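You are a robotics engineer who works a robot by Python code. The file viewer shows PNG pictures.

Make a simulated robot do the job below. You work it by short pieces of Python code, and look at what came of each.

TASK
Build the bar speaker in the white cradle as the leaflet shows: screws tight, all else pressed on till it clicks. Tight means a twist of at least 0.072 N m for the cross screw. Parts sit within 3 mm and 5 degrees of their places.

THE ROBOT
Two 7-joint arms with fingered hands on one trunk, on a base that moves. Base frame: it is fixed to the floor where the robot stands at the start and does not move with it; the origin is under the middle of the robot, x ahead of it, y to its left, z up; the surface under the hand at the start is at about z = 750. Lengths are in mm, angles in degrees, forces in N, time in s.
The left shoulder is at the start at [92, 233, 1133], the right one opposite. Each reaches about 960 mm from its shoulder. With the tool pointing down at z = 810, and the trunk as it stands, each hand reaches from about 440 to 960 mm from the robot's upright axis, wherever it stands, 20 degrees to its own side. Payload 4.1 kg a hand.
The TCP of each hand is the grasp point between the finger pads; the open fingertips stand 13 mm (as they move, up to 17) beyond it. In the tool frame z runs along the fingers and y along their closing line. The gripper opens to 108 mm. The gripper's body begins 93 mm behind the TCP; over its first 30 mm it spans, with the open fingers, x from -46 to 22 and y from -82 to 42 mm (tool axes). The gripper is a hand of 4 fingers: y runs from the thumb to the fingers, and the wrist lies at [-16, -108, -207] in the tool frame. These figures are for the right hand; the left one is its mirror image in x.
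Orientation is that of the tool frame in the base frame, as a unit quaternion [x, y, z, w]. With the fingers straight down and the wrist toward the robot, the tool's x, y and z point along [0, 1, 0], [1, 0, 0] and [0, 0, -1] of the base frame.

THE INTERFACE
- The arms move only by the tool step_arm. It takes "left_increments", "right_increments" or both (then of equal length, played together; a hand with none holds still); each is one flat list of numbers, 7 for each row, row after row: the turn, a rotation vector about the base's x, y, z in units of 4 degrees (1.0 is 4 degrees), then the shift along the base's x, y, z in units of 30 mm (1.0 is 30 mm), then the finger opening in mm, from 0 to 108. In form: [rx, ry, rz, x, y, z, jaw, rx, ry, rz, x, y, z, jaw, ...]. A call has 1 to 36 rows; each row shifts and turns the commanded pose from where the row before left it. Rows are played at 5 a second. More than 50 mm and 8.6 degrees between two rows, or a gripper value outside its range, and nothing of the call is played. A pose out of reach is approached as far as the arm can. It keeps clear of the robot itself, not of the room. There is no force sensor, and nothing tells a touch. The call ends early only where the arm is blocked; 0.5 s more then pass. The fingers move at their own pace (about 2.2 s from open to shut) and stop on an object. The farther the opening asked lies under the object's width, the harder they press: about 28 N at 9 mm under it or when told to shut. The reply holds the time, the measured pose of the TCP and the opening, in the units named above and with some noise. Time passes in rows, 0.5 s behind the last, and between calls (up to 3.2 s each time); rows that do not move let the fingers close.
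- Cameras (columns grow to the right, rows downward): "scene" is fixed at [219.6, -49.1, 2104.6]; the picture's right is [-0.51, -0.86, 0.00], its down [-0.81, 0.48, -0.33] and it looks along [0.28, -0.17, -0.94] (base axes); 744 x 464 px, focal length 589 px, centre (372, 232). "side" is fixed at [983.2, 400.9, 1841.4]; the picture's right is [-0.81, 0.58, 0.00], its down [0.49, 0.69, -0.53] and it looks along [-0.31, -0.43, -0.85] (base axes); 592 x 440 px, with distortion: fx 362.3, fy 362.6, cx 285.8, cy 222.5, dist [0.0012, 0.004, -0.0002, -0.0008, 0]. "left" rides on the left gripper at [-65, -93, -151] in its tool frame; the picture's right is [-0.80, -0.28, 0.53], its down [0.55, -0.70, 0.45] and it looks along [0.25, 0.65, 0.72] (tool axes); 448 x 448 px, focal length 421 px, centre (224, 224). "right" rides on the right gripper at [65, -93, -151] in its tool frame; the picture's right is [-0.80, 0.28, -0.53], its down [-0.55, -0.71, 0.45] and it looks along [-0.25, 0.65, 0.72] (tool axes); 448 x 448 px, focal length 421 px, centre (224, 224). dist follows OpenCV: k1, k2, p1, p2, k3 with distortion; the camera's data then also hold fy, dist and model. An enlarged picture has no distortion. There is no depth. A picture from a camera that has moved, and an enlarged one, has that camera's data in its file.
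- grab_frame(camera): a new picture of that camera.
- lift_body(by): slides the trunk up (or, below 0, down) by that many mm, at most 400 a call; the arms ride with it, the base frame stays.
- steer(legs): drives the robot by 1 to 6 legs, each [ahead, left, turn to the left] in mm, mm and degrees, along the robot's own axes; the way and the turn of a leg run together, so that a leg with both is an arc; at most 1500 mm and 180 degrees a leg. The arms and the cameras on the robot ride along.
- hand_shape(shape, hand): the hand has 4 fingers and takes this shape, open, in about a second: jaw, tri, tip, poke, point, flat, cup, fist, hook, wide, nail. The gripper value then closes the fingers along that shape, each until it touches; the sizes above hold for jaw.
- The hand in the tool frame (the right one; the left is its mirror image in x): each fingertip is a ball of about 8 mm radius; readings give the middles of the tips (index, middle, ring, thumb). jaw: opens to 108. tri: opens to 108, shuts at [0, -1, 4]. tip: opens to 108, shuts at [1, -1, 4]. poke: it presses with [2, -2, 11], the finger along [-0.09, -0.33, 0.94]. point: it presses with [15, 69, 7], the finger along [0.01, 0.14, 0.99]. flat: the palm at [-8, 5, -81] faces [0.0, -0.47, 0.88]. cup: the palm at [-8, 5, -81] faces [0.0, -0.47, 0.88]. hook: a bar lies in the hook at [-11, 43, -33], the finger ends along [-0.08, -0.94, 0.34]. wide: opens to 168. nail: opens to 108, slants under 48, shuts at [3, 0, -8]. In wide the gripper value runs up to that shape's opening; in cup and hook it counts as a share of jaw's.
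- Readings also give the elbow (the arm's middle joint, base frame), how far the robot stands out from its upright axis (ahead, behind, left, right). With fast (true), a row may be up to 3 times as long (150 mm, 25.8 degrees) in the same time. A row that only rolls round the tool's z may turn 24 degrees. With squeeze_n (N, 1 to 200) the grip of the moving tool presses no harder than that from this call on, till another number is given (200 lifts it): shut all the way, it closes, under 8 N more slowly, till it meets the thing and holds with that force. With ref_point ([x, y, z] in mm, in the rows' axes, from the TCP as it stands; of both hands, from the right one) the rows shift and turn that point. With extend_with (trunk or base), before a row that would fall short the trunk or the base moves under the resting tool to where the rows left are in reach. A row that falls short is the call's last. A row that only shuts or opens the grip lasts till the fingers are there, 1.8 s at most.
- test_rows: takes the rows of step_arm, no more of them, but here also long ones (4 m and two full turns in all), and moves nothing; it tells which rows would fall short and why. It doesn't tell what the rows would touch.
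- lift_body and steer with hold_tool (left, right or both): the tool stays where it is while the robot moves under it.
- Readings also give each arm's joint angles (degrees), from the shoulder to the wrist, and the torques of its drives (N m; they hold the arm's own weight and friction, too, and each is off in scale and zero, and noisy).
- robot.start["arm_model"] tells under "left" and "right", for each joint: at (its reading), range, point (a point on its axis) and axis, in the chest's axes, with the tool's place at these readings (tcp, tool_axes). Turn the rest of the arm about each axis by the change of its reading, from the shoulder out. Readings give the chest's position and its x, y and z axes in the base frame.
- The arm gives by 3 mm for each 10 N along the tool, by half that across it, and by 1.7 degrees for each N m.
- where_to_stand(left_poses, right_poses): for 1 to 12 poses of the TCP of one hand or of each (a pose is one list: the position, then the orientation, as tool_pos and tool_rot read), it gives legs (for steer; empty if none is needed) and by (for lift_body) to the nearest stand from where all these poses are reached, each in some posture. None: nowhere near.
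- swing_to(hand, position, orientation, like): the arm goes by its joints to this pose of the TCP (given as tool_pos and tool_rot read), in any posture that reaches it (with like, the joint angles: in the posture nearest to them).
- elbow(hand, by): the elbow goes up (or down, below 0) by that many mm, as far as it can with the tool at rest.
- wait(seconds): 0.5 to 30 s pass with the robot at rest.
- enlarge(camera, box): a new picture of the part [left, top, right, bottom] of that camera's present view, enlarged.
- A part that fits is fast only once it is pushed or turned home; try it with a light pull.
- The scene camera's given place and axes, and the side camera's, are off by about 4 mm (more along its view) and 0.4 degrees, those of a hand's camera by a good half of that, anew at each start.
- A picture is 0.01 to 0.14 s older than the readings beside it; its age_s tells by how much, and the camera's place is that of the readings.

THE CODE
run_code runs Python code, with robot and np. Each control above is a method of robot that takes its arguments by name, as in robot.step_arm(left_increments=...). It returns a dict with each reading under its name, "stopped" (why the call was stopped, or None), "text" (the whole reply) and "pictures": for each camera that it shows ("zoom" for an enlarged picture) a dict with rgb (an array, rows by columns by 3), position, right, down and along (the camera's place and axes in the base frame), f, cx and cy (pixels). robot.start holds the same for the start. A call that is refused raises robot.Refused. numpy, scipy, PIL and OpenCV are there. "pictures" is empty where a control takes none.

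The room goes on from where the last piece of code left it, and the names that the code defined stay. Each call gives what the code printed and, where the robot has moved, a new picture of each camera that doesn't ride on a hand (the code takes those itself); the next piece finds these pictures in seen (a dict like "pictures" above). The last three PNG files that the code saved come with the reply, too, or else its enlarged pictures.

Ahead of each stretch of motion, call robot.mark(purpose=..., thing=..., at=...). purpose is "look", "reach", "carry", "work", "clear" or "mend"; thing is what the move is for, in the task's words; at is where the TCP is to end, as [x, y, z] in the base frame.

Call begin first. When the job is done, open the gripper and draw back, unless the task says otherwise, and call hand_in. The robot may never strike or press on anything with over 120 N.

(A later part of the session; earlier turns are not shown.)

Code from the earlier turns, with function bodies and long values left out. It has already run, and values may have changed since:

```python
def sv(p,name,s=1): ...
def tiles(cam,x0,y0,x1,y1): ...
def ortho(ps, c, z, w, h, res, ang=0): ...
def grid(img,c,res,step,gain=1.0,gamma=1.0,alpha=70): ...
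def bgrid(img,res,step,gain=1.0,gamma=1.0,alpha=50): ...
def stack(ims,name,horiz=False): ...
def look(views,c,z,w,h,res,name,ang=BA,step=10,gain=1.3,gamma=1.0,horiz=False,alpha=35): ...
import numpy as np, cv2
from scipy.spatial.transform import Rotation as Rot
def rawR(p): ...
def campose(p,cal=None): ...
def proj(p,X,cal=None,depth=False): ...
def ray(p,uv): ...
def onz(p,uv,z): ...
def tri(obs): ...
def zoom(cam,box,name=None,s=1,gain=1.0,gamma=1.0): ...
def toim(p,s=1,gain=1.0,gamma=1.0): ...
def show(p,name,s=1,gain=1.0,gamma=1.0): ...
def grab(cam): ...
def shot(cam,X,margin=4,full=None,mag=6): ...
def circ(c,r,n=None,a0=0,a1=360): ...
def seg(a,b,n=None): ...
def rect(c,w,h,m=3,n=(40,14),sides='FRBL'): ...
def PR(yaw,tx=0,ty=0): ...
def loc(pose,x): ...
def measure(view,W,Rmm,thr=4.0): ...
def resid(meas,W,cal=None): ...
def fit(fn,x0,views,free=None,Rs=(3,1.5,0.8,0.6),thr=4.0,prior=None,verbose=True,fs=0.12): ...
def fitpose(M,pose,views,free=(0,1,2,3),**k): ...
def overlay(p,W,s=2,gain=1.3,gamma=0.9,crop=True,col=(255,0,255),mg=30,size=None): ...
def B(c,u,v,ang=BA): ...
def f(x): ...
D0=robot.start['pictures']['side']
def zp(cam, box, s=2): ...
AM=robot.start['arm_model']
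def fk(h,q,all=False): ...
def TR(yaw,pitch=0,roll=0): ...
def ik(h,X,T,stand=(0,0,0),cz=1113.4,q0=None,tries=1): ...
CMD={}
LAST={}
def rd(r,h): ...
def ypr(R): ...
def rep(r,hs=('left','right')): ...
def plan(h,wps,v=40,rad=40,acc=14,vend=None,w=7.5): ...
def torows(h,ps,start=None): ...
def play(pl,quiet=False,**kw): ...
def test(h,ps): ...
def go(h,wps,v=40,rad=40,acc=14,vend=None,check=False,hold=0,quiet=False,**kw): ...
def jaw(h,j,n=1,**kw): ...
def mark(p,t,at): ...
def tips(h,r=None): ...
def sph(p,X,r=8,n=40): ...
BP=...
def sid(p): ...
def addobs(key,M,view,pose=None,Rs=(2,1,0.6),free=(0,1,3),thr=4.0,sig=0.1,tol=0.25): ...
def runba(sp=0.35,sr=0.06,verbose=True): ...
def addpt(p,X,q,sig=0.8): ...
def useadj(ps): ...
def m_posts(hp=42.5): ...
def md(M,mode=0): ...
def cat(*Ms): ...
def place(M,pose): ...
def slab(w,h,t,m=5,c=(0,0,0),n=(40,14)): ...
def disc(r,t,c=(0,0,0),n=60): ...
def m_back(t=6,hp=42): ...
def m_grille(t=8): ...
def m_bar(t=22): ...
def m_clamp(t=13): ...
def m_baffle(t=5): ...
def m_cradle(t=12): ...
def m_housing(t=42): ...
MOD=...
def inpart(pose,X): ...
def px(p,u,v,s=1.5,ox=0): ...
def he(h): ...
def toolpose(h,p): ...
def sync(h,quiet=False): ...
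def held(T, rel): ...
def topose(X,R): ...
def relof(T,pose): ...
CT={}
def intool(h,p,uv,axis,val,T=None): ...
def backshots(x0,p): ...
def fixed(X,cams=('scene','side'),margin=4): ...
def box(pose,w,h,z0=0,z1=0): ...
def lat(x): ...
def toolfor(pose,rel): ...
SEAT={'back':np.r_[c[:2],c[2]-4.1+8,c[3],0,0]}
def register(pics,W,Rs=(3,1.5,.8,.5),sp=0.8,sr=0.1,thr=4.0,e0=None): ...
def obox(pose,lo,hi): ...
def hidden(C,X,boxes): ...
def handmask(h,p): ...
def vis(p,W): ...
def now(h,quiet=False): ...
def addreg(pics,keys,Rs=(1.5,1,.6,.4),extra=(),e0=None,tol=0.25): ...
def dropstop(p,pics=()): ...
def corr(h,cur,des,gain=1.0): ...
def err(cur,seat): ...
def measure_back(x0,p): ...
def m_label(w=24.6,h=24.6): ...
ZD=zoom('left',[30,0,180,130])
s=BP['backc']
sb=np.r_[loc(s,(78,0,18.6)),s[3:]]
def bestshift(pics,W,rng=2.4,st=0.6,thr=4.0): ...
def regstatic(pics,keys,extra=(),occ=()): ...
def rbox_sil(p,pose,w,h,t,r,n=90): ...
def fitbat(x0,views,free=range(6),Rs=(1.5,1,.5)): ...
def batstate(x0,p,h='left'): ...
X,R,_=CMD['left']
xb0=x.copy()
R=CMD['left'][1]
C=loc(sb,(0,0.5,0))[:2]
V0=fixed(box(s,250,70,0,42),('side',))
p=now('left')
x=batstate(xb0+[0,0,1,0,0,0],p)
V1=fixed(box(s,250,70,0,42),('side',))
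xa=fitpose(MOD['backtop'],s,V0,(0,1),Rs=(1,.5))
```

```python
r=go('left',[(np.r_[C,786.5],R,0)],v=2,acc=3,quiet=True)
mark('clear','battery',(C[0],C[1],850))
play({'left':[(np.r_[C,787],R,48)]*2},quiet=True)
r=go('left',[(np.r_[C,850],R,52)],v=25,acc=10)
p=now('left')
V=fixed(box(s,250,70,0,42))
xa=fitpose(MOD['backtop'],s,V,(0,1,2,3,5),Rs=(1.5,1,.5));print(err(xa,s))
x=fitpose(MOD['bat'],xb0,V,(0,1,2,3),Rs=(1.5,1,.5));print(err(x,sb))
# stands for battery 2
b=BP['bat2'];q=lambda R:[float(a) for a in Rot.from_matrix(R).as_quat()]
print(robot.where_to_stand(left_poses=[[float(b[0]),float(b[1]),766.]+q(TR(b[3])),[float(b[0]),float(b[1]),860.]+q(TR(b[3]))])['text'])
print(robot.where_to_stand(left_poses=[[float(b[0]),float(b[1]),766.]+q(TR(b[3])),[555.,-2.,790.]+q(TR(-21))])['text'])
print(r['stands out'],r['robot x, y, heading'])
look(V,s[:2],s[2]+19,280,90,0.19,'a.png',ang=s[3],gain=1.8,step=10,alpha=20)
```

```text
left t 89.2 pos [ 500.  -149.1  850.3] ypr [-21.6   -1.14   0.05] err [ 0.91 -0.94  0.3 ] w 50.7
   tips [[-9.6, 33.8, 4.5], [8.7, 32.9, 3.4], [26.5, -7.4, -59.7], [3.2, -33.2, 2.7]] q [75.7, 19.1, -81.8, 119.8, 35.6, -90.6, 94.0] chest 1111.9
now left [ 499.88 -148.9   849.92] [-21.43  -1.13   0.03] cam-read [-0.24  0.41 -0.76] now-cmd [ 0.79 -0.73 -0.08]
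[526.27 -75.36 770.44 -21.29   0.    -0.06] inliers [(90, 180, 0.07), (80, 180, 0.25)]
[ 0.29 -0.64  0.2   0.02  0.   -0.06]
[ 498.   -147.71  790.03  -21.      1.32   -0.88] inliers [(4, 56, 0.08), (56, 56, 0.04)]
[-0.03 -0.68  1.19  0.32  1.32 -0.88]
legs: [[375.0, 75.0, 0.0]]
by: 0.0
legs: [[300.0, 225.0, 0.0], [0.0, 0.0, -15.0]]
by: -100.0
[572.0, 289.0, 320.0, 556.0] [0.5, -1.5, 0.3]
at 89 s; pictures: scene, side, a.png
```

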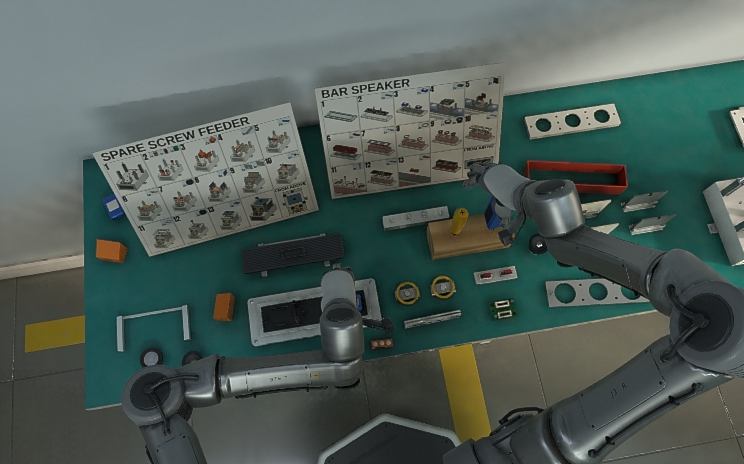

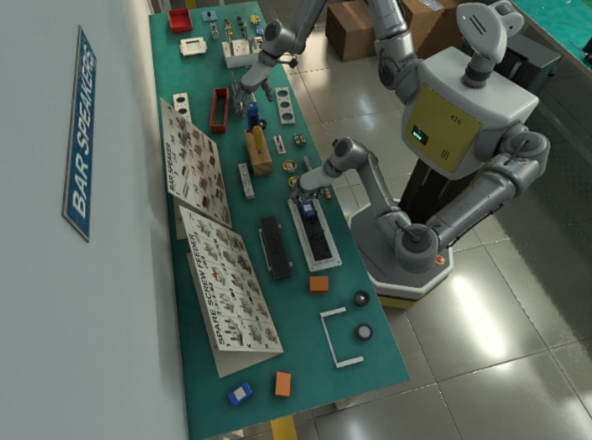

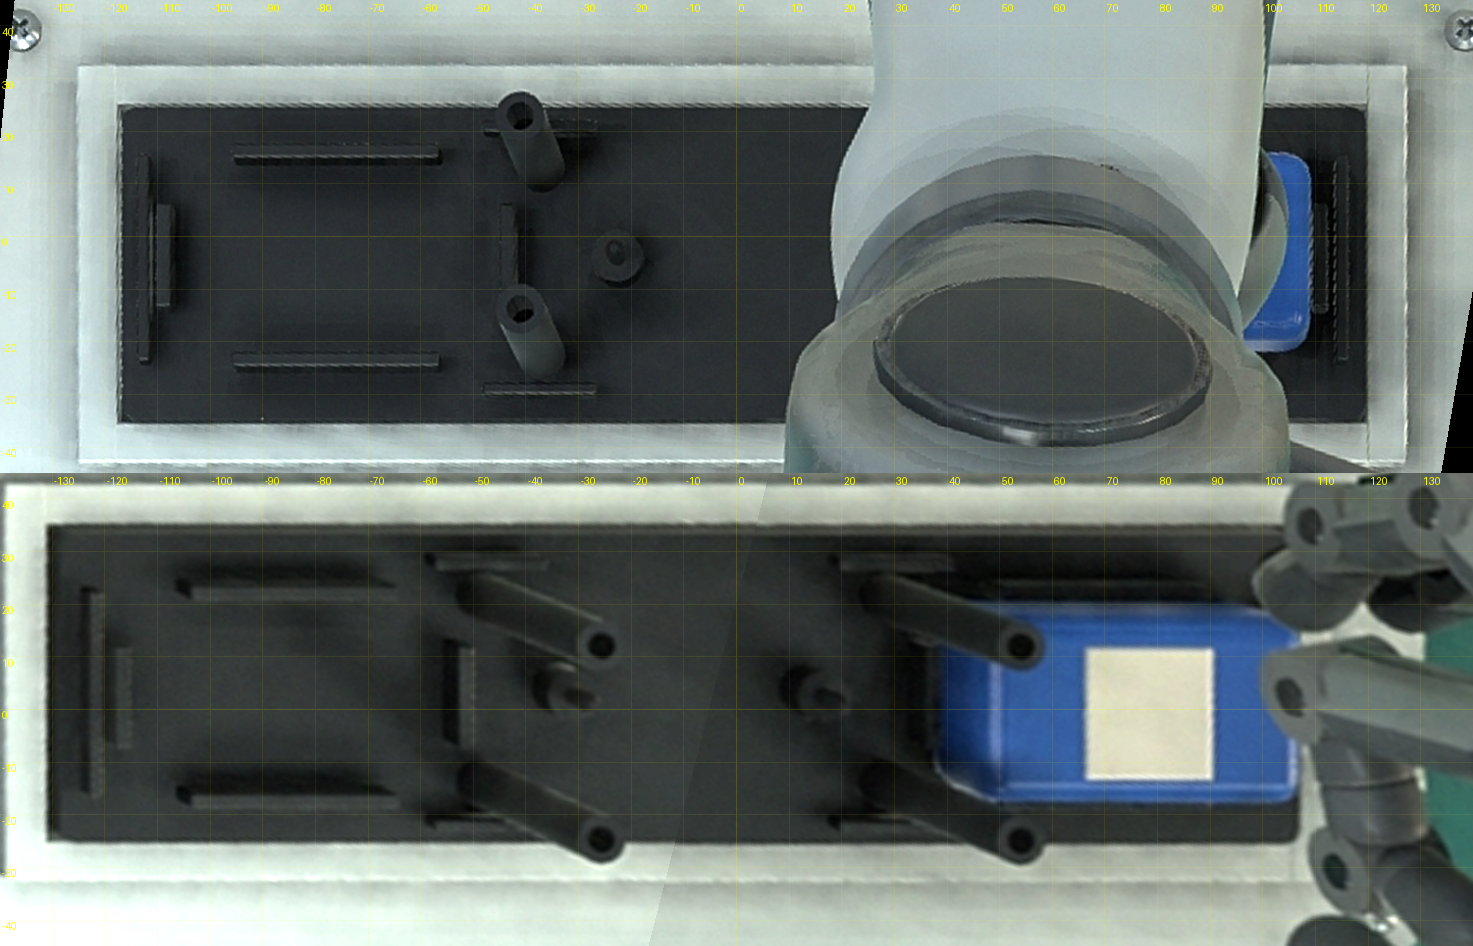

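```python
def rodr(a,t):
    K=np.array([[0,-a[2],a[1]],[a[2],0,-a[0]],[-a[1],a[0],0]]);return np.eye(3)+np.sin(t)*K+(1-np.cos(t))*K@K
AX={h:np.array(AM[h]['axis'])/np.linalg.norm(AM[h]['axis'],axis=1,keepdims=True) for h in AM};PT={h:np.array(AM[h]['point']) for h in AM}
def fk(h,q):
    m=AM[h];R=np.eye(3);t=np.zeros(3);pts=np.zeros((7,3));axs=np.zeros((7,3))
    for i in range(7):
        a=AX[h][i];p=PT[h][i];pts[i]=R@p+t;axs[i]=R@a;Q=rodr(a,np.radians(q[i]-m['at'][i]));t=R@(p-Q@p)+t;R=R@Q
    return R@np.array(m['tcp'])+t,R@np.array(m['tool_axes']).T,pts,axs
def ik(h,X,T,stand=(0,0,0),cz=1112,q0=None,n=60):
    Rz=rodr([0,0,1],np.radians(stand[2]));Xc=Rz.T@(np.array(X,float)-[stand[0],stand[1],cz])-[3.8,0,0];Tc=Rz.T@T
    rg=np.array(AM[h]['range']);mid=rg.mean(1);half=(rg[:,1]-rg[:,0])/2
    q=np.array(q0 if q0 is not None else ([65,45,-70,100,50,-60,50] if h=='left' else [50,60,-65,105,50,-50,60]),float)
    for i in range(n):
        x,t,pts,axs=fk(h,q);D=Tc@t.T;w=cv2.Rodrigues(D)[0].ravel();e=np.r_[Xc-x,200*w]
        J=np.vstack([np.cross(axs,x-pts).T,200*axs.T])*np.pi/180
        g=-((q-mid)/half)**5*8;Wt=1/(1+50*np.clip(np.abs(q-mid)/half-0.9,0,1)*10);Jp=(J*Wt).T@np.linalg.inv((J*Wt)@J.T+0.05*np.eye(6))
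        dq=Jp@e+(np.eye(7)-Jp@J)@g*(i<n-8);dq*=min(1,15/np.abs(dq).max());q=np.clip(q+dq,rg[:,0],rg[:,1])
    return q,np.linalg.norm(e),np.min(np.minimum(q-rg[:,0],rg[:,1]-q)),Rz@(pts[3]+[3.8,0,0])+[stand[0],stand[1],cz]
def UV(u,v): return B((0,0),u,v,-21.3)
def uvof(x): a=np.radians(-21.3);return np.array([x[0]*np.sin(a)-x[1]*np.cos(a),x[0]*np.cos(a)+x[1]*np.sin(a)])
for u,v,hd in[(-300,100,-21),(-250,100,-30),(-200,100,-40),(-350,80,-21),(-400,80,-10),(-300,120,-10),(-400,100,0)]:
    st=(*UV(u,v),hd);o=[ik('left',(1007,219,z),TR(-91),st) for z in(766,860)]+[ik('left',(555,-2,790),TR(-21),st)]
    print(u,v,hd,np.round(st),[(round(a[1]),round(a[2]),round(a[0][3])) for a in o])
TK=[('right',(312,-452,765),-21),('right',(390,-470,790),-21),('right',(486,-791,785),-34),('right',(228,-667,763),-28),('right',(450,-283,770),-21),('right',(620,-892,765),-21),('right',(527,-75,790),-21),('right',(556,-2,830),-21),('right',(498,-148,830),-21),('left',(556,-2,790),-21),('left',(560,211,780),-21),('left',(615,292,770),-21),('left',(673,-100,775),-21),('left',(382,-171,770),-26),('left',(527,-75,860),-21)]
for u,v,hd in[(0,0,0),(50,0,-21),(150,0,-21),(150,-50,-21),(100,-50,-21),(200,0,-10),(250,50,-21),(250,0,0),(300,50,-5)]:
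    st=(*UV(u,v),hd);o=[ik(h,X,TR(y),st) for h,X,y in TK]
    print(u,v,hd,[('X%d'%a[1] if a[1]>2 else round(a[2])) for a in o])
e=zp('side',[225,95,300,180]);print('blue top ray',[onz(D0,e(476,105),z) for z in(960,980,1000)])
```

```text
-300 100 -21 [202. 243. -21.] [(0, 51, 63), (0, 46, 69), (0, 15, 129)]
-250 100 -30 [184. 197. -30.] [(0, 51, 69), (0, 46, 74), (0, 2, 142)]
-200 100 -40 [166. 150. -40.] [(0, 51, 70), (0, 47, 75), (66, 0, 144)]
-350 80 -21 [202. 297. -21.] [(0, 51, 58), (0, 47, 65), (0, 19, 120)]
-400 80 -10 [220. 344. -10.] [(2, 19, 21), (0, 40, 42), (0, 16, 103)]
-300 120 -10 [221. 236. -10.] [(0, 47, 51), (0, 43, 59), (0, 19, 124)]
-400 100 0 [238. 336.   0.] [(22, 25, 30), (10, 26, 29), (0, 6, 100)]
code72:18: RuntimeWarning: divide by zero encountered in scalar divide
  dq=Jp@e+(np.eye(7)-Jp@J)@g*(i<n-8);dq*=min(1,15/np.abs(dq).max());q=np.clip(q+dq,rg[:,0],rg[:,1])
0 0 0 [5, 6, 47, 1, 7, 'X54', 13, 20, 1, 22, 15, 27, 43, 21, 19]
50 0 -21 [6, 8, 62, 18, 15, 'X72', 22, 25, 23, 6, 12, 27, 33, 3, 3]
150 0 -21 [8, 9, 53, 7, 19, 'X33', 19, 9, 25, 10, 27, 38, 33, 5, 3]
150 -50 -21 [7, 18, 61, 12, 24, 'X85', 19, 8, 27, 17, 28, 42, 44, 6, 10]
100 -50 -21 [7, 16, 65, 17, 25, 'X102', 27, 17, 26, 15, 22, 36, 43, 7, 9]
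200 0 -10 [5, 6, 42, 1, 17, 44, 23, 14, 24, 19, 30, 48, 44, 7, 10]
250 50 -21 ['X5', 7, 37, 'X5', 19, 57, 3, 'X107', 18, 13, 'X3', 41, 29, 'X41', 'X4']
250 0 0 [3, 2, 34, 'X27', 16, 64, 21, 19, 23, 29, 42, 66, 57, 7, 20]
300 50 -5 ['X48', 0, 25, 'X65', 16, 64, 14, 'X14', 25, 23, 42, 60, 44, 0, 11]
blue top ray [array([ 467.51, -537.75,  960.  ]), array([ 479.25, -516.46,  980.  ]), array([ 490.99, -495.16, 1000.  ])]
at 89 s; pictures: none, as the robot has not moved
```

```python
print([ik('left',(1007,219,z),TR(-91),(170,190,-30))[:3] for z in(766,860)])
def leg(to):
    x,y,h=LAST['robot x, y, heading'];th=to[2]-h;a=np.radians(-(h+th/2));d=np.array(to[:2])-[x,y]
    k=1/np.sinc(th/360);return [float(k*(d[0]*np.cos(a)-d[1]*np.sin(a))),float(k*(d[0]*np.sin(a)+d[1]*np.cos(a))),float(th)]
BP['backc']=np.r_[loc(SEAT['back'],(0.4,-0.35,-0.1)),SEAT['back'][3:]];s=BP['backc']
mark('reach','battery',(1007,219,766))
print(leg((170,190,-30)))
r=rep(robot.steer(legs=[leg((170,190,-30))],hold_tool='right'));print(r['robot x, y, heading'],r['text'][:200])
```

```text
[(array([ 50.39,  58.77, -44.05,  63.61, 104.79, -66.53, -58.19]), np.float64(2.3437142008433856e-13), np.float64(48.469730141165684)), (array([ 56.14,  64.79, -44.63,  69.4 , 107.67, -71.06, -51.74]), np.float64(1.7053025658242404e-13), np.float64(43.93694369549175))]
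[116.1075537393502, 231.230032305288, -30.3]
left t 94.8 pos [ 527.6 -187.7  850.3] ypr [-51.57  -1.2   -0.05] err [ 28.51 -39.54   0.3 ] w 50.7
   tips [[-9.6, 33.8, 4.5], [8.7, 32.9, 3.4], [26.5, -7.4, -59.7], [3.2, -33.2, 2.7]] q [75.8, 19.2, -81.8, 119.9, 35.6, -90.7, 94.1] chest 1111.6
right t 94.8 pos [ 482.7 -471.6 1001.4] ypr [0.   0.16 0.16] err [2.6 2.7 0. ] w 107.8
   tips [[9.2, 61.7, 4.3], [-10.7, 62.9, 3.9], [-28.4, 62.2, -0.1], [-7.1, -61.2, 2.2]] q [-33.3, 147.0, -3.7, 101.7, 23.3, 26.2, 95.8] chest 1111.6
[170.5, 187.4, -29.9] t: 94.8
left_tool_pos: [527.6, -187.7, 850.3]
left_tool_rot: [0.944, 0.329, 0.003, 0.01]
left_gripper_width: 50.7
left_shape: tri
left_fingertips: [[-9.6, 33.8, 4.5], [8.7, 32.9, 3.4], [26.5, -7.4, -5
at 95 s; pictures: scene, side
```

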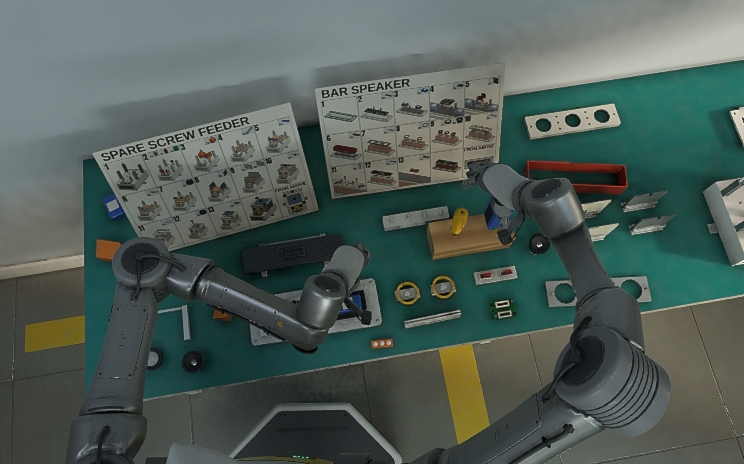

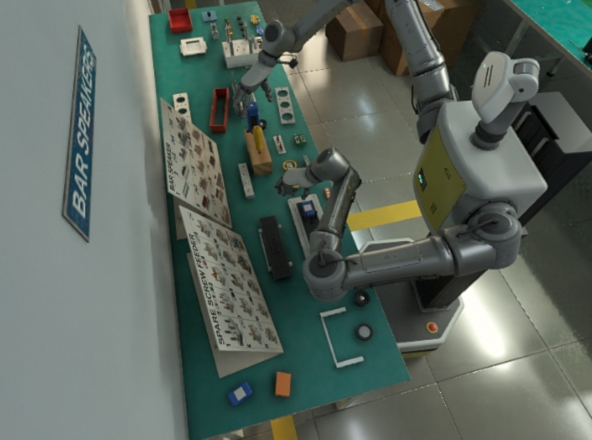

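```python
sync('left');sync('right');b=BP['bat2'];Rg=TR(b[3],-1.0);G=b[:3]-Rg@np.array([1.0,-0.5,0])
r=go('left',[((680,190,875),TR(-70)),((880,320,875),TR(-88)),((G[0],270,860),Rg),(np.r_[G[:2],835],Rg),(np.r_[G[:2],795],Rg,50)],v=45,acc=10,rad=[120,80,25,15],check=True)
p=now('left')
hb=shot('left',box(b,70,46,-18,0),full=p);x=fitbat(b,[hb],(0,1,3),Rs=(4,2,1,.5));print(err(x,b))
stack([toim(p,1.5,1.4),overlay(hb,place(MOD['bat'],x),1.5,crop=False)],'a.png',True)
```

```text
now left [ 527.82 -187.43  850.05] [-51.6   -1.11  -0.03] cam-read [ 0.44  0.54 -0.49] now-cmd [ 28.73 -39.27   0.05]
now right [ 481.94 -471.54 1001.42] [-0.03  0.13  0.19] cam-read [-1.52  0.12  0.05] now-cmd [1.84 2.76 0.02]
left t 101.3 pos [1008.2  219.3  795.1] ypr [-91.03  -1.03   0.12] err [0.57 0.13 0.1 ] w 50.5
   tips [[-9.6, 33.8, 4.5], [8.7, 32.9, 3.4], [26.5, -7.4, -59.7], [3.2, -33.2, 2.7]] q [73.3, 66.5, -87.6, 62.6, 139.8, -53.0, -69.8] chest 1112.4
now left [1008.53  218.7   794.11] [-90.94  -0.98   0.12] cam-read [ 0.66 -1.19 -1.98] now-cmd [ 0.9  -0.46 -0.89]
[1008.64  220.18  770.02  -90.69    0.      0.  ] inliers [(73, 116, 0.11)]
[ 0.01 -0.53  0.    0.43  0.    0.  ]
at 101 s; pictures: scene, side, a.png
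```

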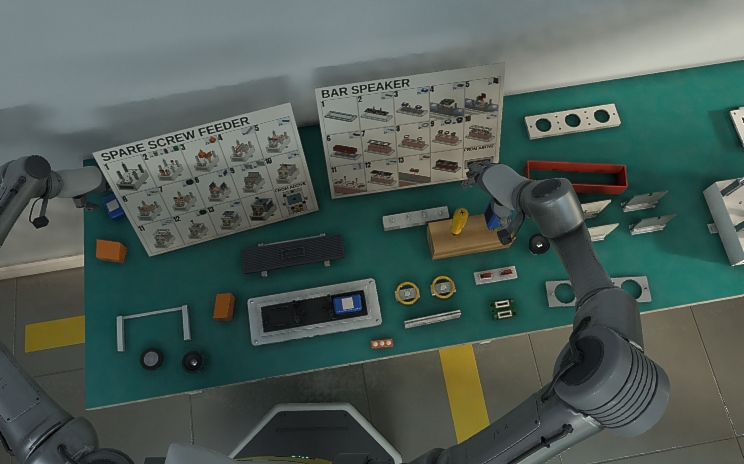

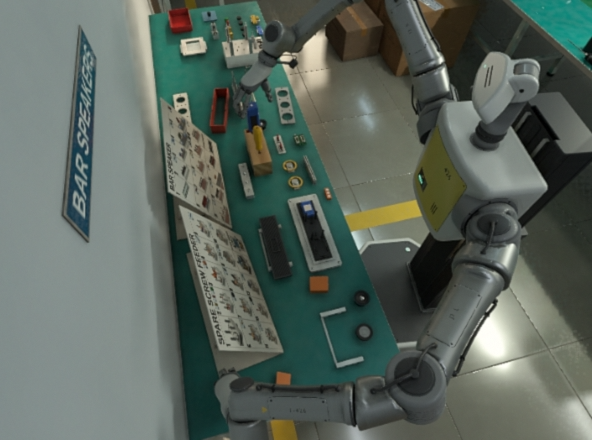

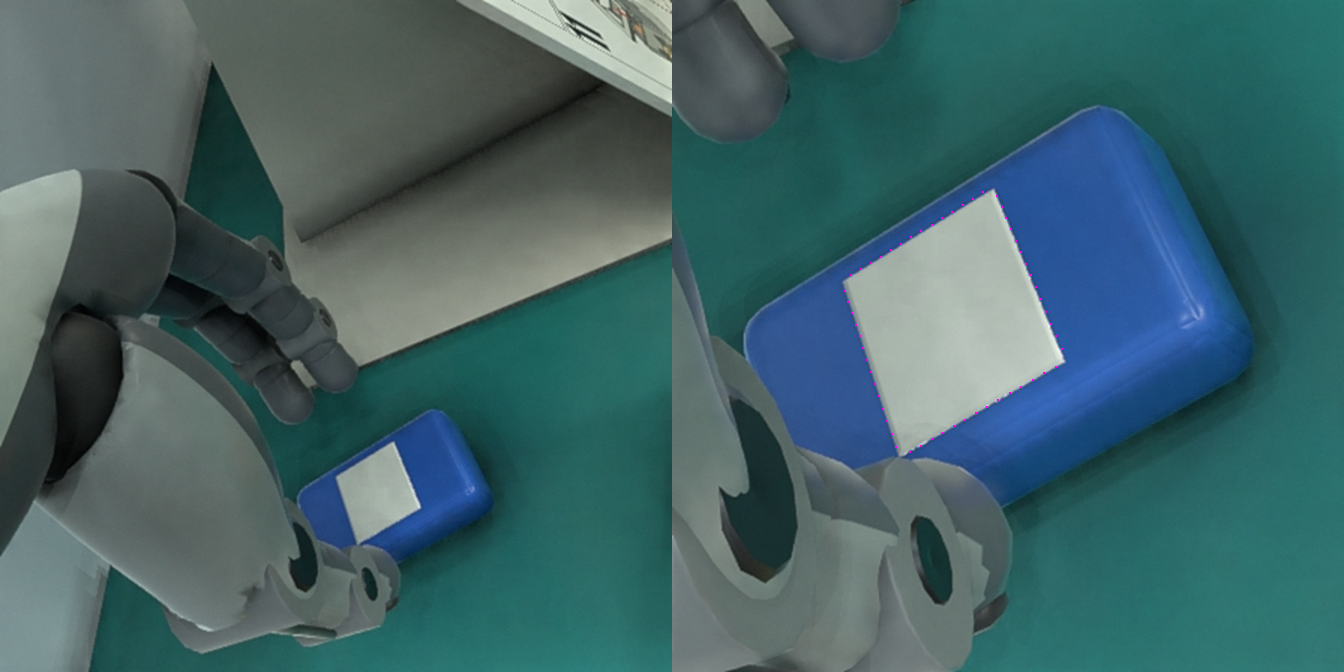

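```python
addobs('bat2',MOD['bat'],hb,x,Rs=(1,.5),free=(0,1,3))
TS2=tiles('scene',120,215,660,385);TD2=tiles('side',235,100,385,350)
sync('left');G=b[:3]-Rg@np.array([1.0,-0.5,0])
r=go('left',[(np.r_[G[:2],767.8],Rg,48)],v=10,acc=6,quiet=True)
r=jaw('left',0,squeeze_n=24)
p=now('left')
hb=shot('left',box(b,70,46,-18,0),full=p);x=fitbat(b,[hb],(0,1,3),Rs=(3,2,1,.5));REL=relof(CT['left'],x);print(REL[0],err(x,b))
stack([toim(p,1.5,1.4),overlay(hb,place(MOD['bat'],x),1.5,crop=False)],'a.png',True)
```

```text
bat2 left 56 / 56 [0.07 0.57 0.   0.09]
now left [1008.53  218.7   794.11] [-90.94  -0.98   0.12] cam-read [ 0.66 -1.19 -1.98] now-cmd [ 0.9  -0.46 -0.89]
left t 104.1 pos [1008.6  218.9  768. ] ypr [-91.03  -1.03   0.01] err [ 0.97 -0.27  0.2 ] w 28.0
   tips [[-8.5, 22.5, 4.7], [9.4, 21.4, 4.6], [26.8, -6.9, -64.6], [0.4, -24.9, 2.6]] q [70.6, 64.7, -86.2, 60.7, 139.4, -52.3, -71.5] chest 1112.4
now left [1008.4   218.44  768.66] [-90.92  -0.98   0.05] cam-read [-0.4  -0.92  1.32] now-cmd [ 0.77 -0.73  0.86]
[1008.68  218.66  770.02  -92.73    0.      0.  ] inliers [(34, 116, 0.14)]
[ 0.47 -0.67 -0.71] [-0.05  0.99  0.   -1.62  0.    0.  ]
at 104 s; pictures: scene, side, a.png
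```

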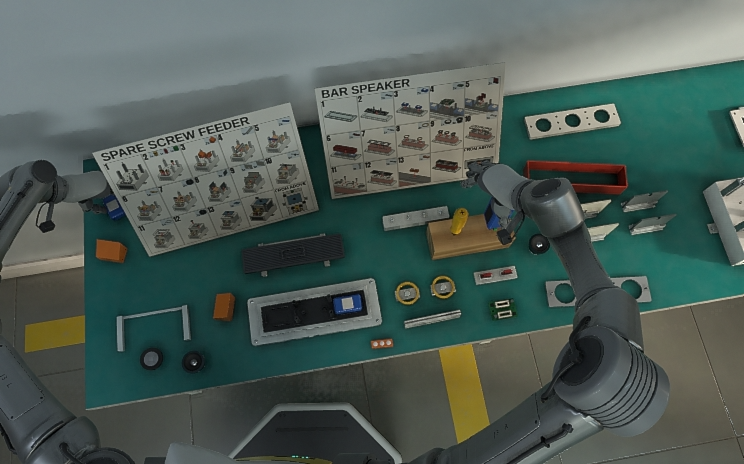

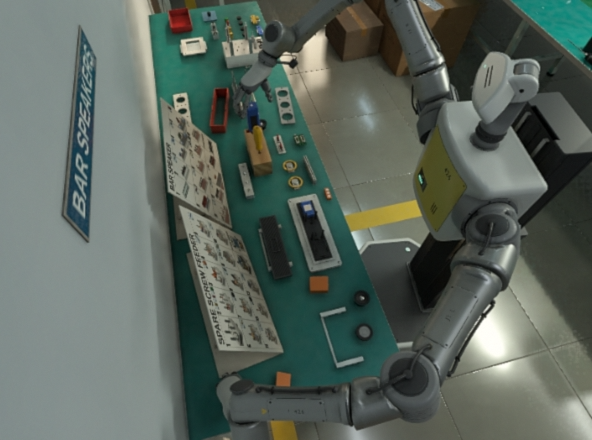

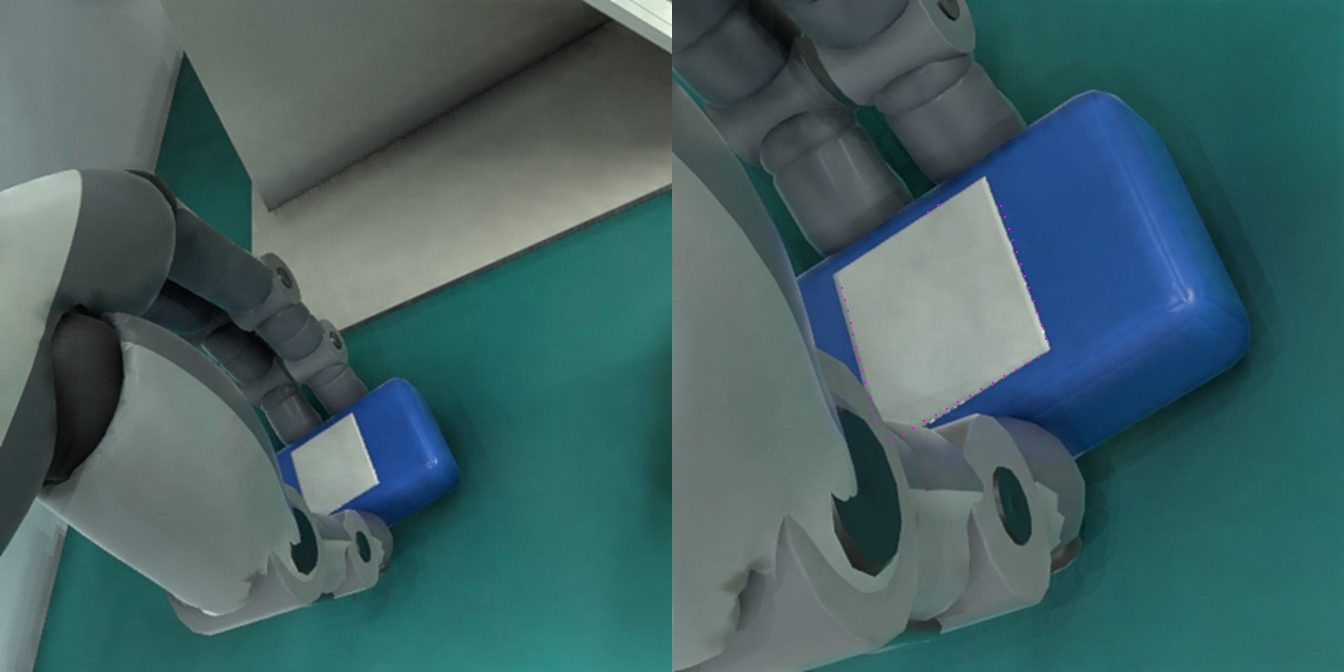

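```python
x=fitpose(MOD['bat'],b,[hb],(0,1,3),Rs=(2,1,.5));REL=relof(CT['left'],x);print(REL[0])
mark('carry','battery',(555,-2,788))
sync('left');X=CMD['left'][0]
r=go('left',[(np.r_[X[:2],845],),((X[0]-10,280,865),),((880,320,880),TR(-75,-1)),((760,165,880),TR(-41,-1))],v=40,acc=8,rad=[30,30,80],check=True)
p=now('left');x0=held(CT['left'],REL);hb=shot('left',box(x0,70,46,-18,0),full=p);x=fitpose(MOD['bat'],x0,[hb],(0,1,3),Rs=(2,1,.5));print(err(x,x0))
look([TS2,TD2],(313,-450),762.5,90,70,0.12,'a.png',ang=-21.3,step=5,horiz=True,gain=1.5)
look([TS2,TD2],(385,-487),790,130,60,0.12,'b.png',ang=-21.3,step=5,gain=1.5)
look([TS2,TD2],(392,-615),777,90,80,0.12,'c.png',ang=-21.3,step=5,horiz=True,gain=2)
```

```text
[1009.09  218.91  770.02  -90.47    0.      0.  ] inliers [(34, 56, 0.03)]
[ 0.88 -0.94 -0.71]
now left [1008.4   218.44  768.66] [-90.92  -0.98   0.05] cam-read [-0.4  -0.92  1.32] now-cmd [ 0.77 -0.73  0.86]
left t 107.9 pos [758.4 165.1 880.5] ypr [-41.33  -0.84  -0.38] err [-1.6  0.1  0.5] w 27.6
   tips [[-8.5, 22.5, 4.7], [9.4, 21.4, 4.6], [27.1, -4.6, -71.5], [0.4, -24.9, 2.6]] q [79.4, 88.6, -101.7, 142.3, 32.6, -50.7, 84.6] chest 1112.9
now left [758.76 165.38 881.22] [-41.32  -0.87  -0.35] cam-read [0.72 0.55 1.45] now-cmd [-1.24  0.38  1.22]
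[758.89 167.39 882.64 -41.13  -0.07  -0.39] inliers [(33, 56, 0.04)]
[-0.26 -0.37  0.   -0.2  -0.07 -0.39]
at 108 s; pictures: scene, side, a.png, b.png, c.png
```

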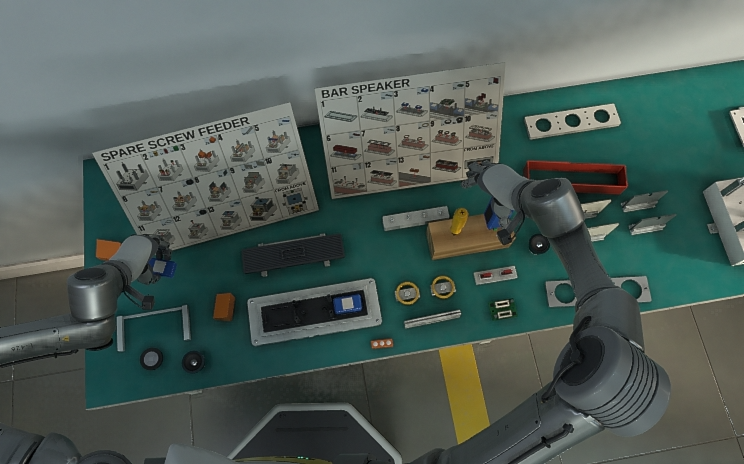

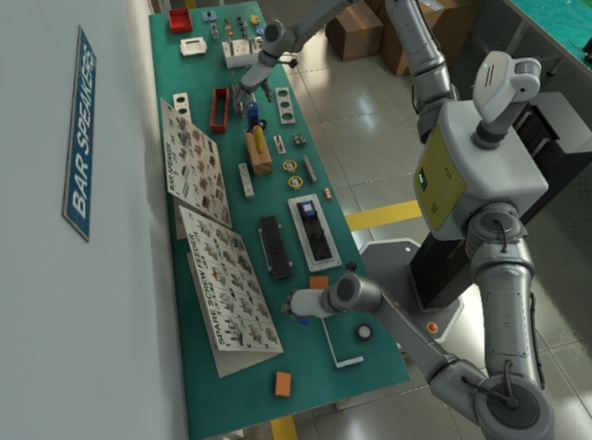

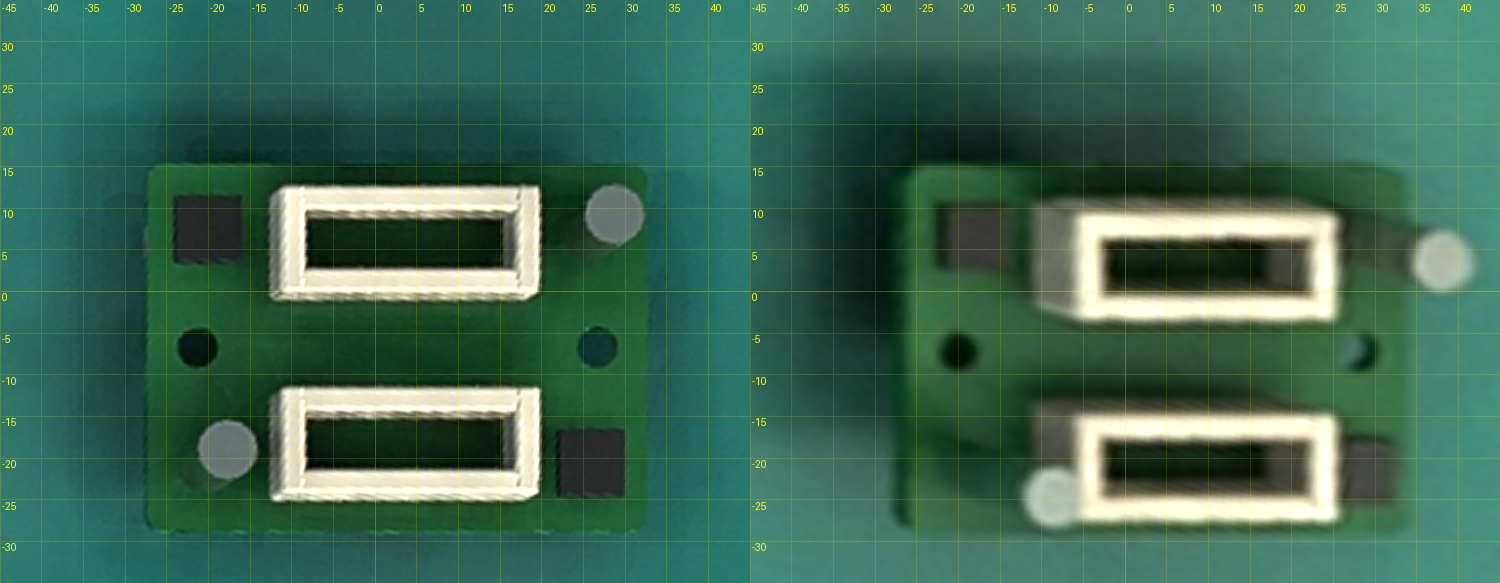

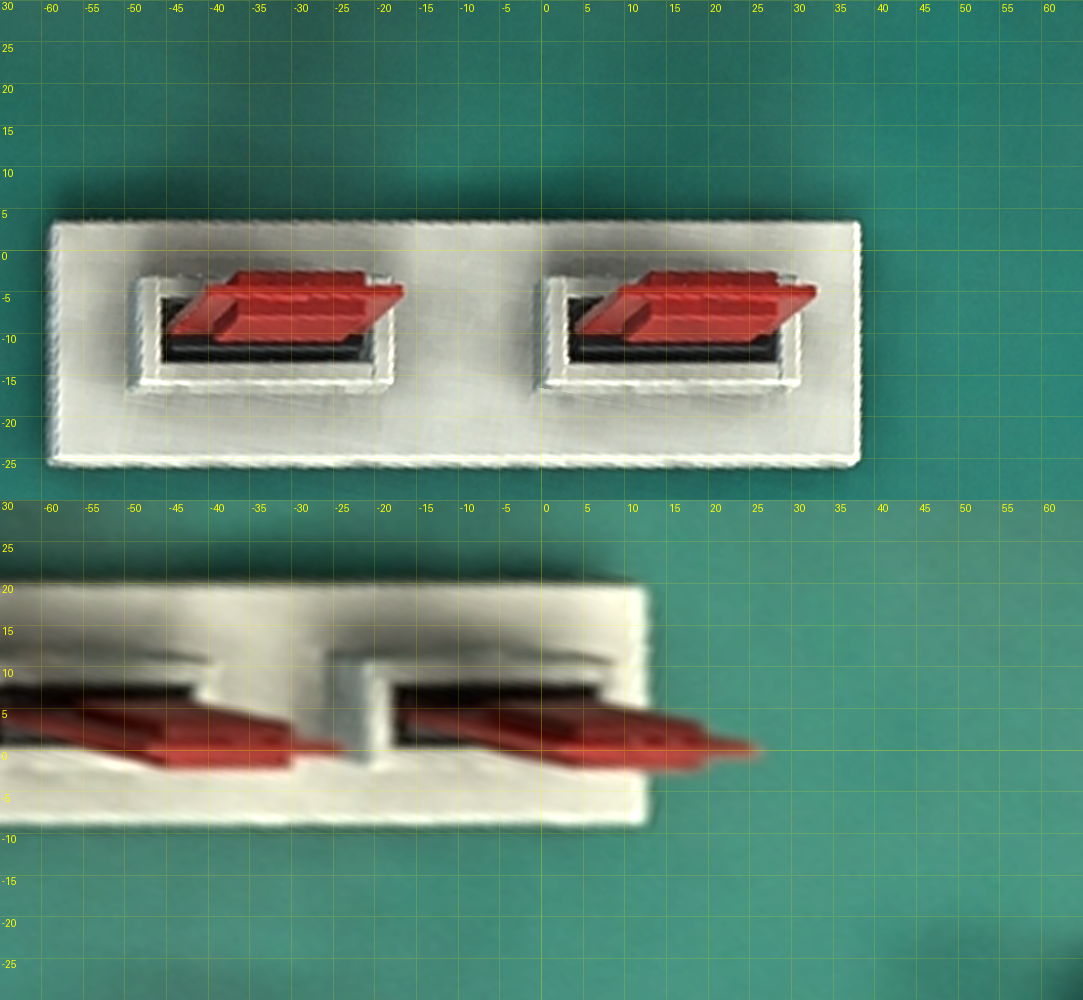

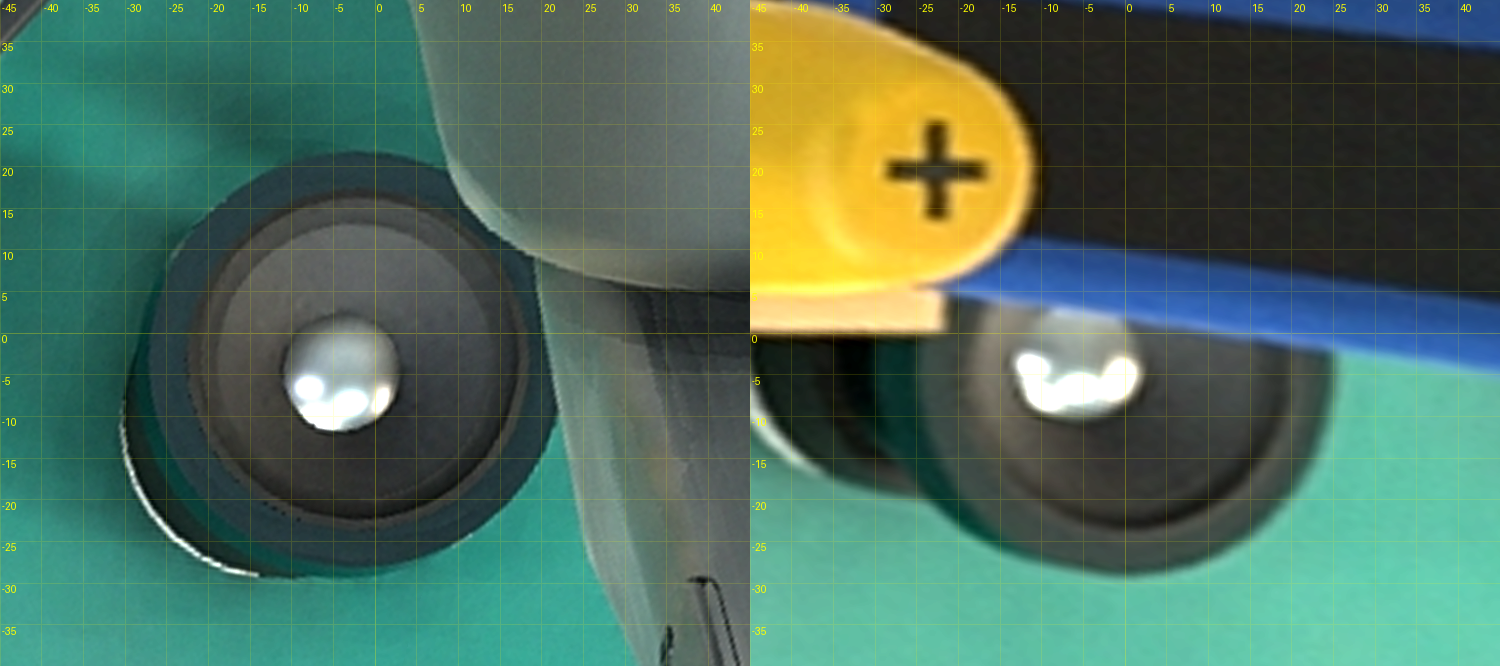

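```python
import warnings;warnings.filterwarnings('ignore')
for u,v,hd,cz in[(200,0,-10,1112),(180,-50,-12,1112),(180,-50,-12,1180),(150,-40,-15,1112),(200,-30,-15,1160),(150,-80,-10,1112),(120,-60,-10,1112)]:
    st=(*UV(u,v),hd);o=[ik(h,X,TR(y),st,cz) for h,X,y in TK]
    print(u,v,hd,cz,[('X%d'%a[1] if a[1]>2 else (round(a[2]),round(a[0][3]))) for a in o])
```

```text
200 0 -10 1112 [(5, 139), (6, 138), (42, 102), (1, 143), (17, 123), (44, 46), (23, 87), (14, 69), (24, 107), (19, 125), (30, 114), (48, 96), (44, 100), (7, 137), (10, 134)]
180 -50 -12 1112 [(6, 138), (12, 132), (55, 89), (8, 136), (21, 117), 'X44', (26, 82), (14, 63), (25, 101), (25, 119), (33, 111), (51, 93), (53, 91), (7, 137), (17, 127)]
180 -50 -12 1180 [(11, 133), (19, 125), (62, 82), (16, 128), (22, 109), 'X65', (21, 74), (10, 56), (23, 95), (31, 113), (39, 105), (57, 87), (59, 85), (16, 128), (21, 123)]
150 -40 -15 1112 [(7, 137), (12, 132), (57, 87), (10, 134), (21, 119), 'X53', (26, 87), (16, 71), (25, 105), (19, 125), (27, 117), (43, 101), (47, 97), (7, 137), (12, 132)]
200 -30 -15 1160 [(9, 135), (17, 127), (56, 88), (10, 134), (20, 109), 'X41', (16, 71), (4, 51), (23, 94), (25, 119), (36, 108), (54, 90), (50, 94), (8, 136), (15, 129)]
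150 -80 -10 1112 [(7, 137), (15, 129), (64, 80), (14, 130), (24, 117), 'X78', (26, 86), (22, 69), (25, 104), (30, 114), (34, 110), (52, 92), (58, 82), (15, 129), (23, 121)]
120 -60 -10 1112 [(7, 137), (11, 133), (61, 83), (16, 128), (21, 123), 'X69', (24, 95), (27, 81), (24, 112), (25, 119), (28, 116), (44, 100), (55, 88), (13, 131), (19, 125)]
at 108 s; pictures: none, as the robot has not moved
```

```python
print('box corner',onz(D0,[347,58],0),onz(D0,[378,52],0))
r=rep(robot.steer(legs=[leg((-94,-146,-12))],hold_tool='right'));print(r['robot x, y, heading'])
sync('left');sync('right')
xa=fitpose(MOD['backtop'],s,[TS2,TD2],(0,1,2,3),Rs=(1,.6,.4));print(err(xa,s))
x=fitpose(MOD['bat'],xb0,[TS2,TD2],(0,1,2,3),Rs=(1.5,1,.5));print(err(x,np.r_[loc(s,(78,0,19)),s[3:]]))
```

```text
box corner [-1075.67 -1588.6      0.  ] [-1348.09 -1498.4      0.  ]
left t 113.7 pos [599.3  96.2 881.2] ypr [-31.59  -0.8   -0.45] err [-160.7  -68.8    1.2] w 27.5
   tips [[-8.5, 22.5, 4.7], [10.2, 22.1, 3.9], [27.1, -4.6, -71.5], [0.4, -24.9, 2.6]] q [79.5, 88.7, -101.7, 142.3, 32.9, -50.6, 84.5] chest 1112.4
right t 113.7 pos [ 482.9 -470.2 1001.4] ypr [ 0.16  0.   -0.16] err [ 0.96  1.34 -0.02] w 107.8
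   tips [[9.2, 61.7, 4.3], [-10.7, 62.9, 3.9], [-28.4, 62.2, -0.1], [-7.1, -61.2, 2.2]] q [-39.4, 146.9, 19.3, 101.4, -30.9, 18.2, 162.9] chest 1112.4
[12.4, 21.9, -20.6]
now left [598.25  96.29 880.23] [-31.65  -0.78  -0.39] cam-read [-2.1   0.17 -1.95] now-cmd [-161.75  -68.71    0.23]
now right [ 483.05 -469.68 1001.89] [ 0.18  0.   -0.13] cam-read [0.29 1.03 0.97] now-cmd [1.1  1.85 0.46]
[526.31 -75.35 770.28 -21.29   0.     0.  ] inliers [(128, 180, 0.07), (81, 180, 0.22)]
[ 0.17 -0.11 -0.06  0.02  0.    0.  ]
[ 497.81 -147.94  789.4   -21.49    1.32   -0.88] inliers [(46, 56, 0.04), (54, 56, 0.07)]
[ 0.15 -0.27  0.07 -0.17  1.32 -0.88]
at 114 s; pictures: scene, side
```

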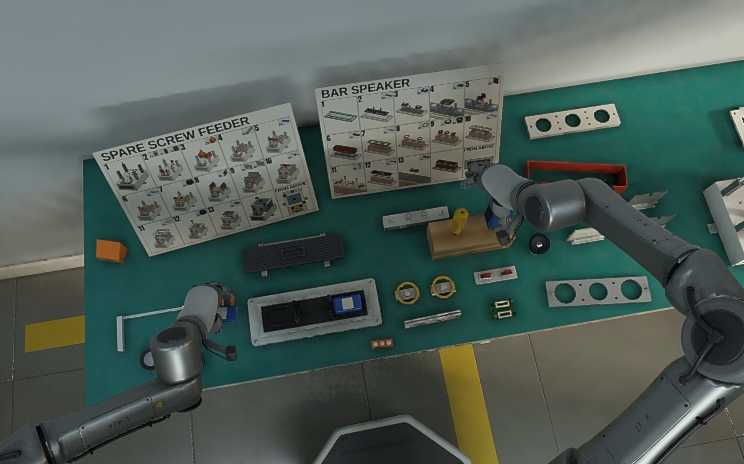

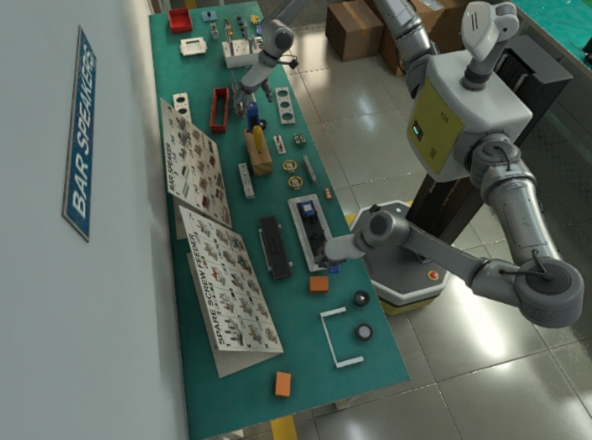

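```python
hole=onz(ZD,np.array([605,203])/1.8,818);hy=onz(ZD,np.array([629,598])/1.8,818);print(hole,hy)
zs=np.arange(950,1000,1.);pts=np.array([onz(D0,e(476,105),z) for z in zs]) if callable(e) else None
e_=zp('side',[225,95,300,180]);pts=np.array([onz(D0,e_(476,105),z) for z in zs]);i=np.linalg.norm(pts[:,:2]-hole[:2],axis=1).argmin();print(pts[i]);ztop=pts[i][2]
if ztop<980:
    r=rep(robot.steer(legs=[leg((-94,-146,-12))]));print(r['robot x, y, heading'])
    sync('left');sync('right')
```

```text
[ 474.38 -528.45  818.  ] [ 506.36 -446.18  818.  ]
[ 472.79 -528.17  969.  ]
left t 115.9 pos [474.6  12.2 880.4] ypr [-23.25  -0.99  -0.38] err [-123.65  -84.09    0.17] w 27.5
   tips [[-8.5, 22.5, 4.7], [10.2, 22.1, 3.9], [27.1, -4.6, -71.5], [0.4, -24.9, 2.6]] q [79.5, 88.7, -101.7, 142.3, 32.9, -50.7, 84.5] chest 1112.0
right t 115.9 pos [ 445.  -563.4 1002.8] ypr [ 8.6   0.1  -0.24] err [-38.05 -93.72   0.91] w 107.8
   tips [[9.2, 61.7, 4.3], [-10.7, 62.9, 3.9], [-28.4, 62.2, -0.1], [-7.1, -61.2, 2.2]] q [-39.4, 146.8, 19.3, 101.4, -30.9, 18.2, 162.9] chest 1112.0
[-92.4, -145.7, -11.8]
now left [474.04  12.62 879.91] [-23.2   -0.9   -0.37] cam-read [-1.12  0.83 -0.99] now-cmd [-124.21  -83.67   -0.32]
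now right [ 444.55 -563.45 1002.51] [ 8.63  0.07 -0.17] cam-read [-0.9  -0.09 -0.58] now-cmd [-38.49 -93.76   0.62]
at 116 s; pictures: scene, side
```

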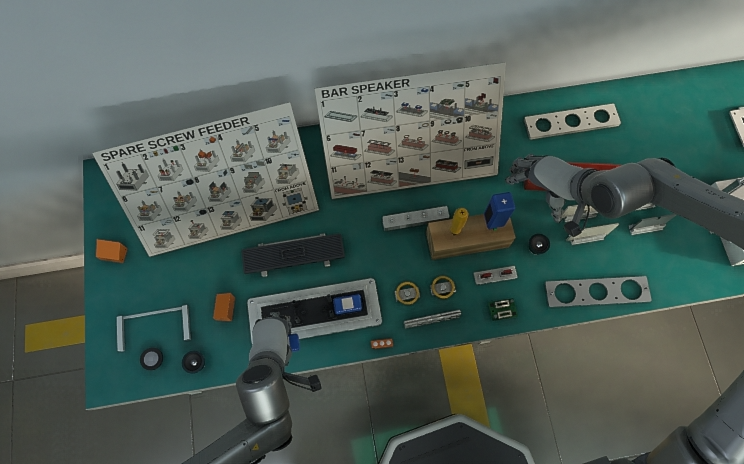

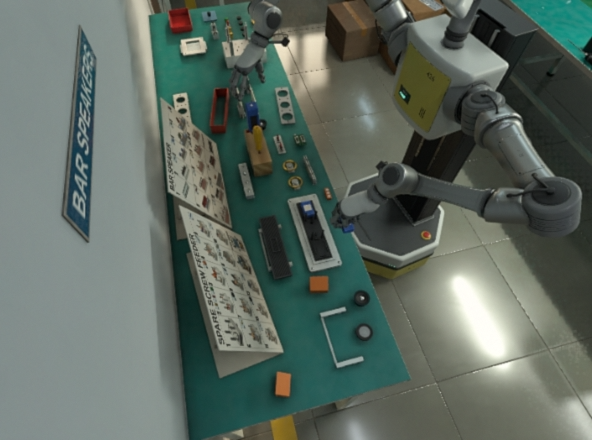

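```python
PD_S=zoom('scene',[455,180,545,245]);PD_D=zoom('side',[225,90,290,150]);PD_R=grab('right')
stack([toim(PD_S,1.3,1.5),toim(PD_D,1.3,1.4)],'b.png',True);show(PD_R,'c.png',2,1.5)
BP['backc']=np.r_[loc(s,(0.15,-0.15,0)),s[3:]];s=BP['backc']
sb=np.r_[loc(s,(-78,0,19.0)),s[3:]]
Xt,Rt=toolfor(sb,REL);du=PR(s[3])[:,0]
r=go('left',[(np.r_[(Xt-5*du)[:2],850],Rt),(Xt-0.5*du+[0,0,11],)],v=30,acc=7,rad=25,check=True,hold=1)
p=now('left');x0=held(CT['left'],REL)
hb=shot('left',box(x0,70,46,-18,0),full=p)
V=fixed(box(sb,100,70,-18,12),('side',))
show(p,'a.png',2,1.6)
```

```text
left t 118.2 pos [557.   -2.  799.4] ypr [-21.6   -1.08  -0.04] err [ 1.63  1.36 -0.24] w 27.5
   tips [[-8.5, 22.5, 4.7], [10.2, 22.1, 3.9], [27.1, -4.6, -71.5], [0.4, -24.9, 2.6]] q [71.5, 75.8, -100.4, 123.3, 27.4, -45.0, 86.3] chest 1115.6
now left [557.06  -2.25 799.84] [-21.61  -1.05  -0.02] cam-read [ 0.12 -0.5   0.88] now-cmd [1.68 1.11 0.2 ]
at 118 s; pictures: scene, side, b.png, c.png, a.png
```

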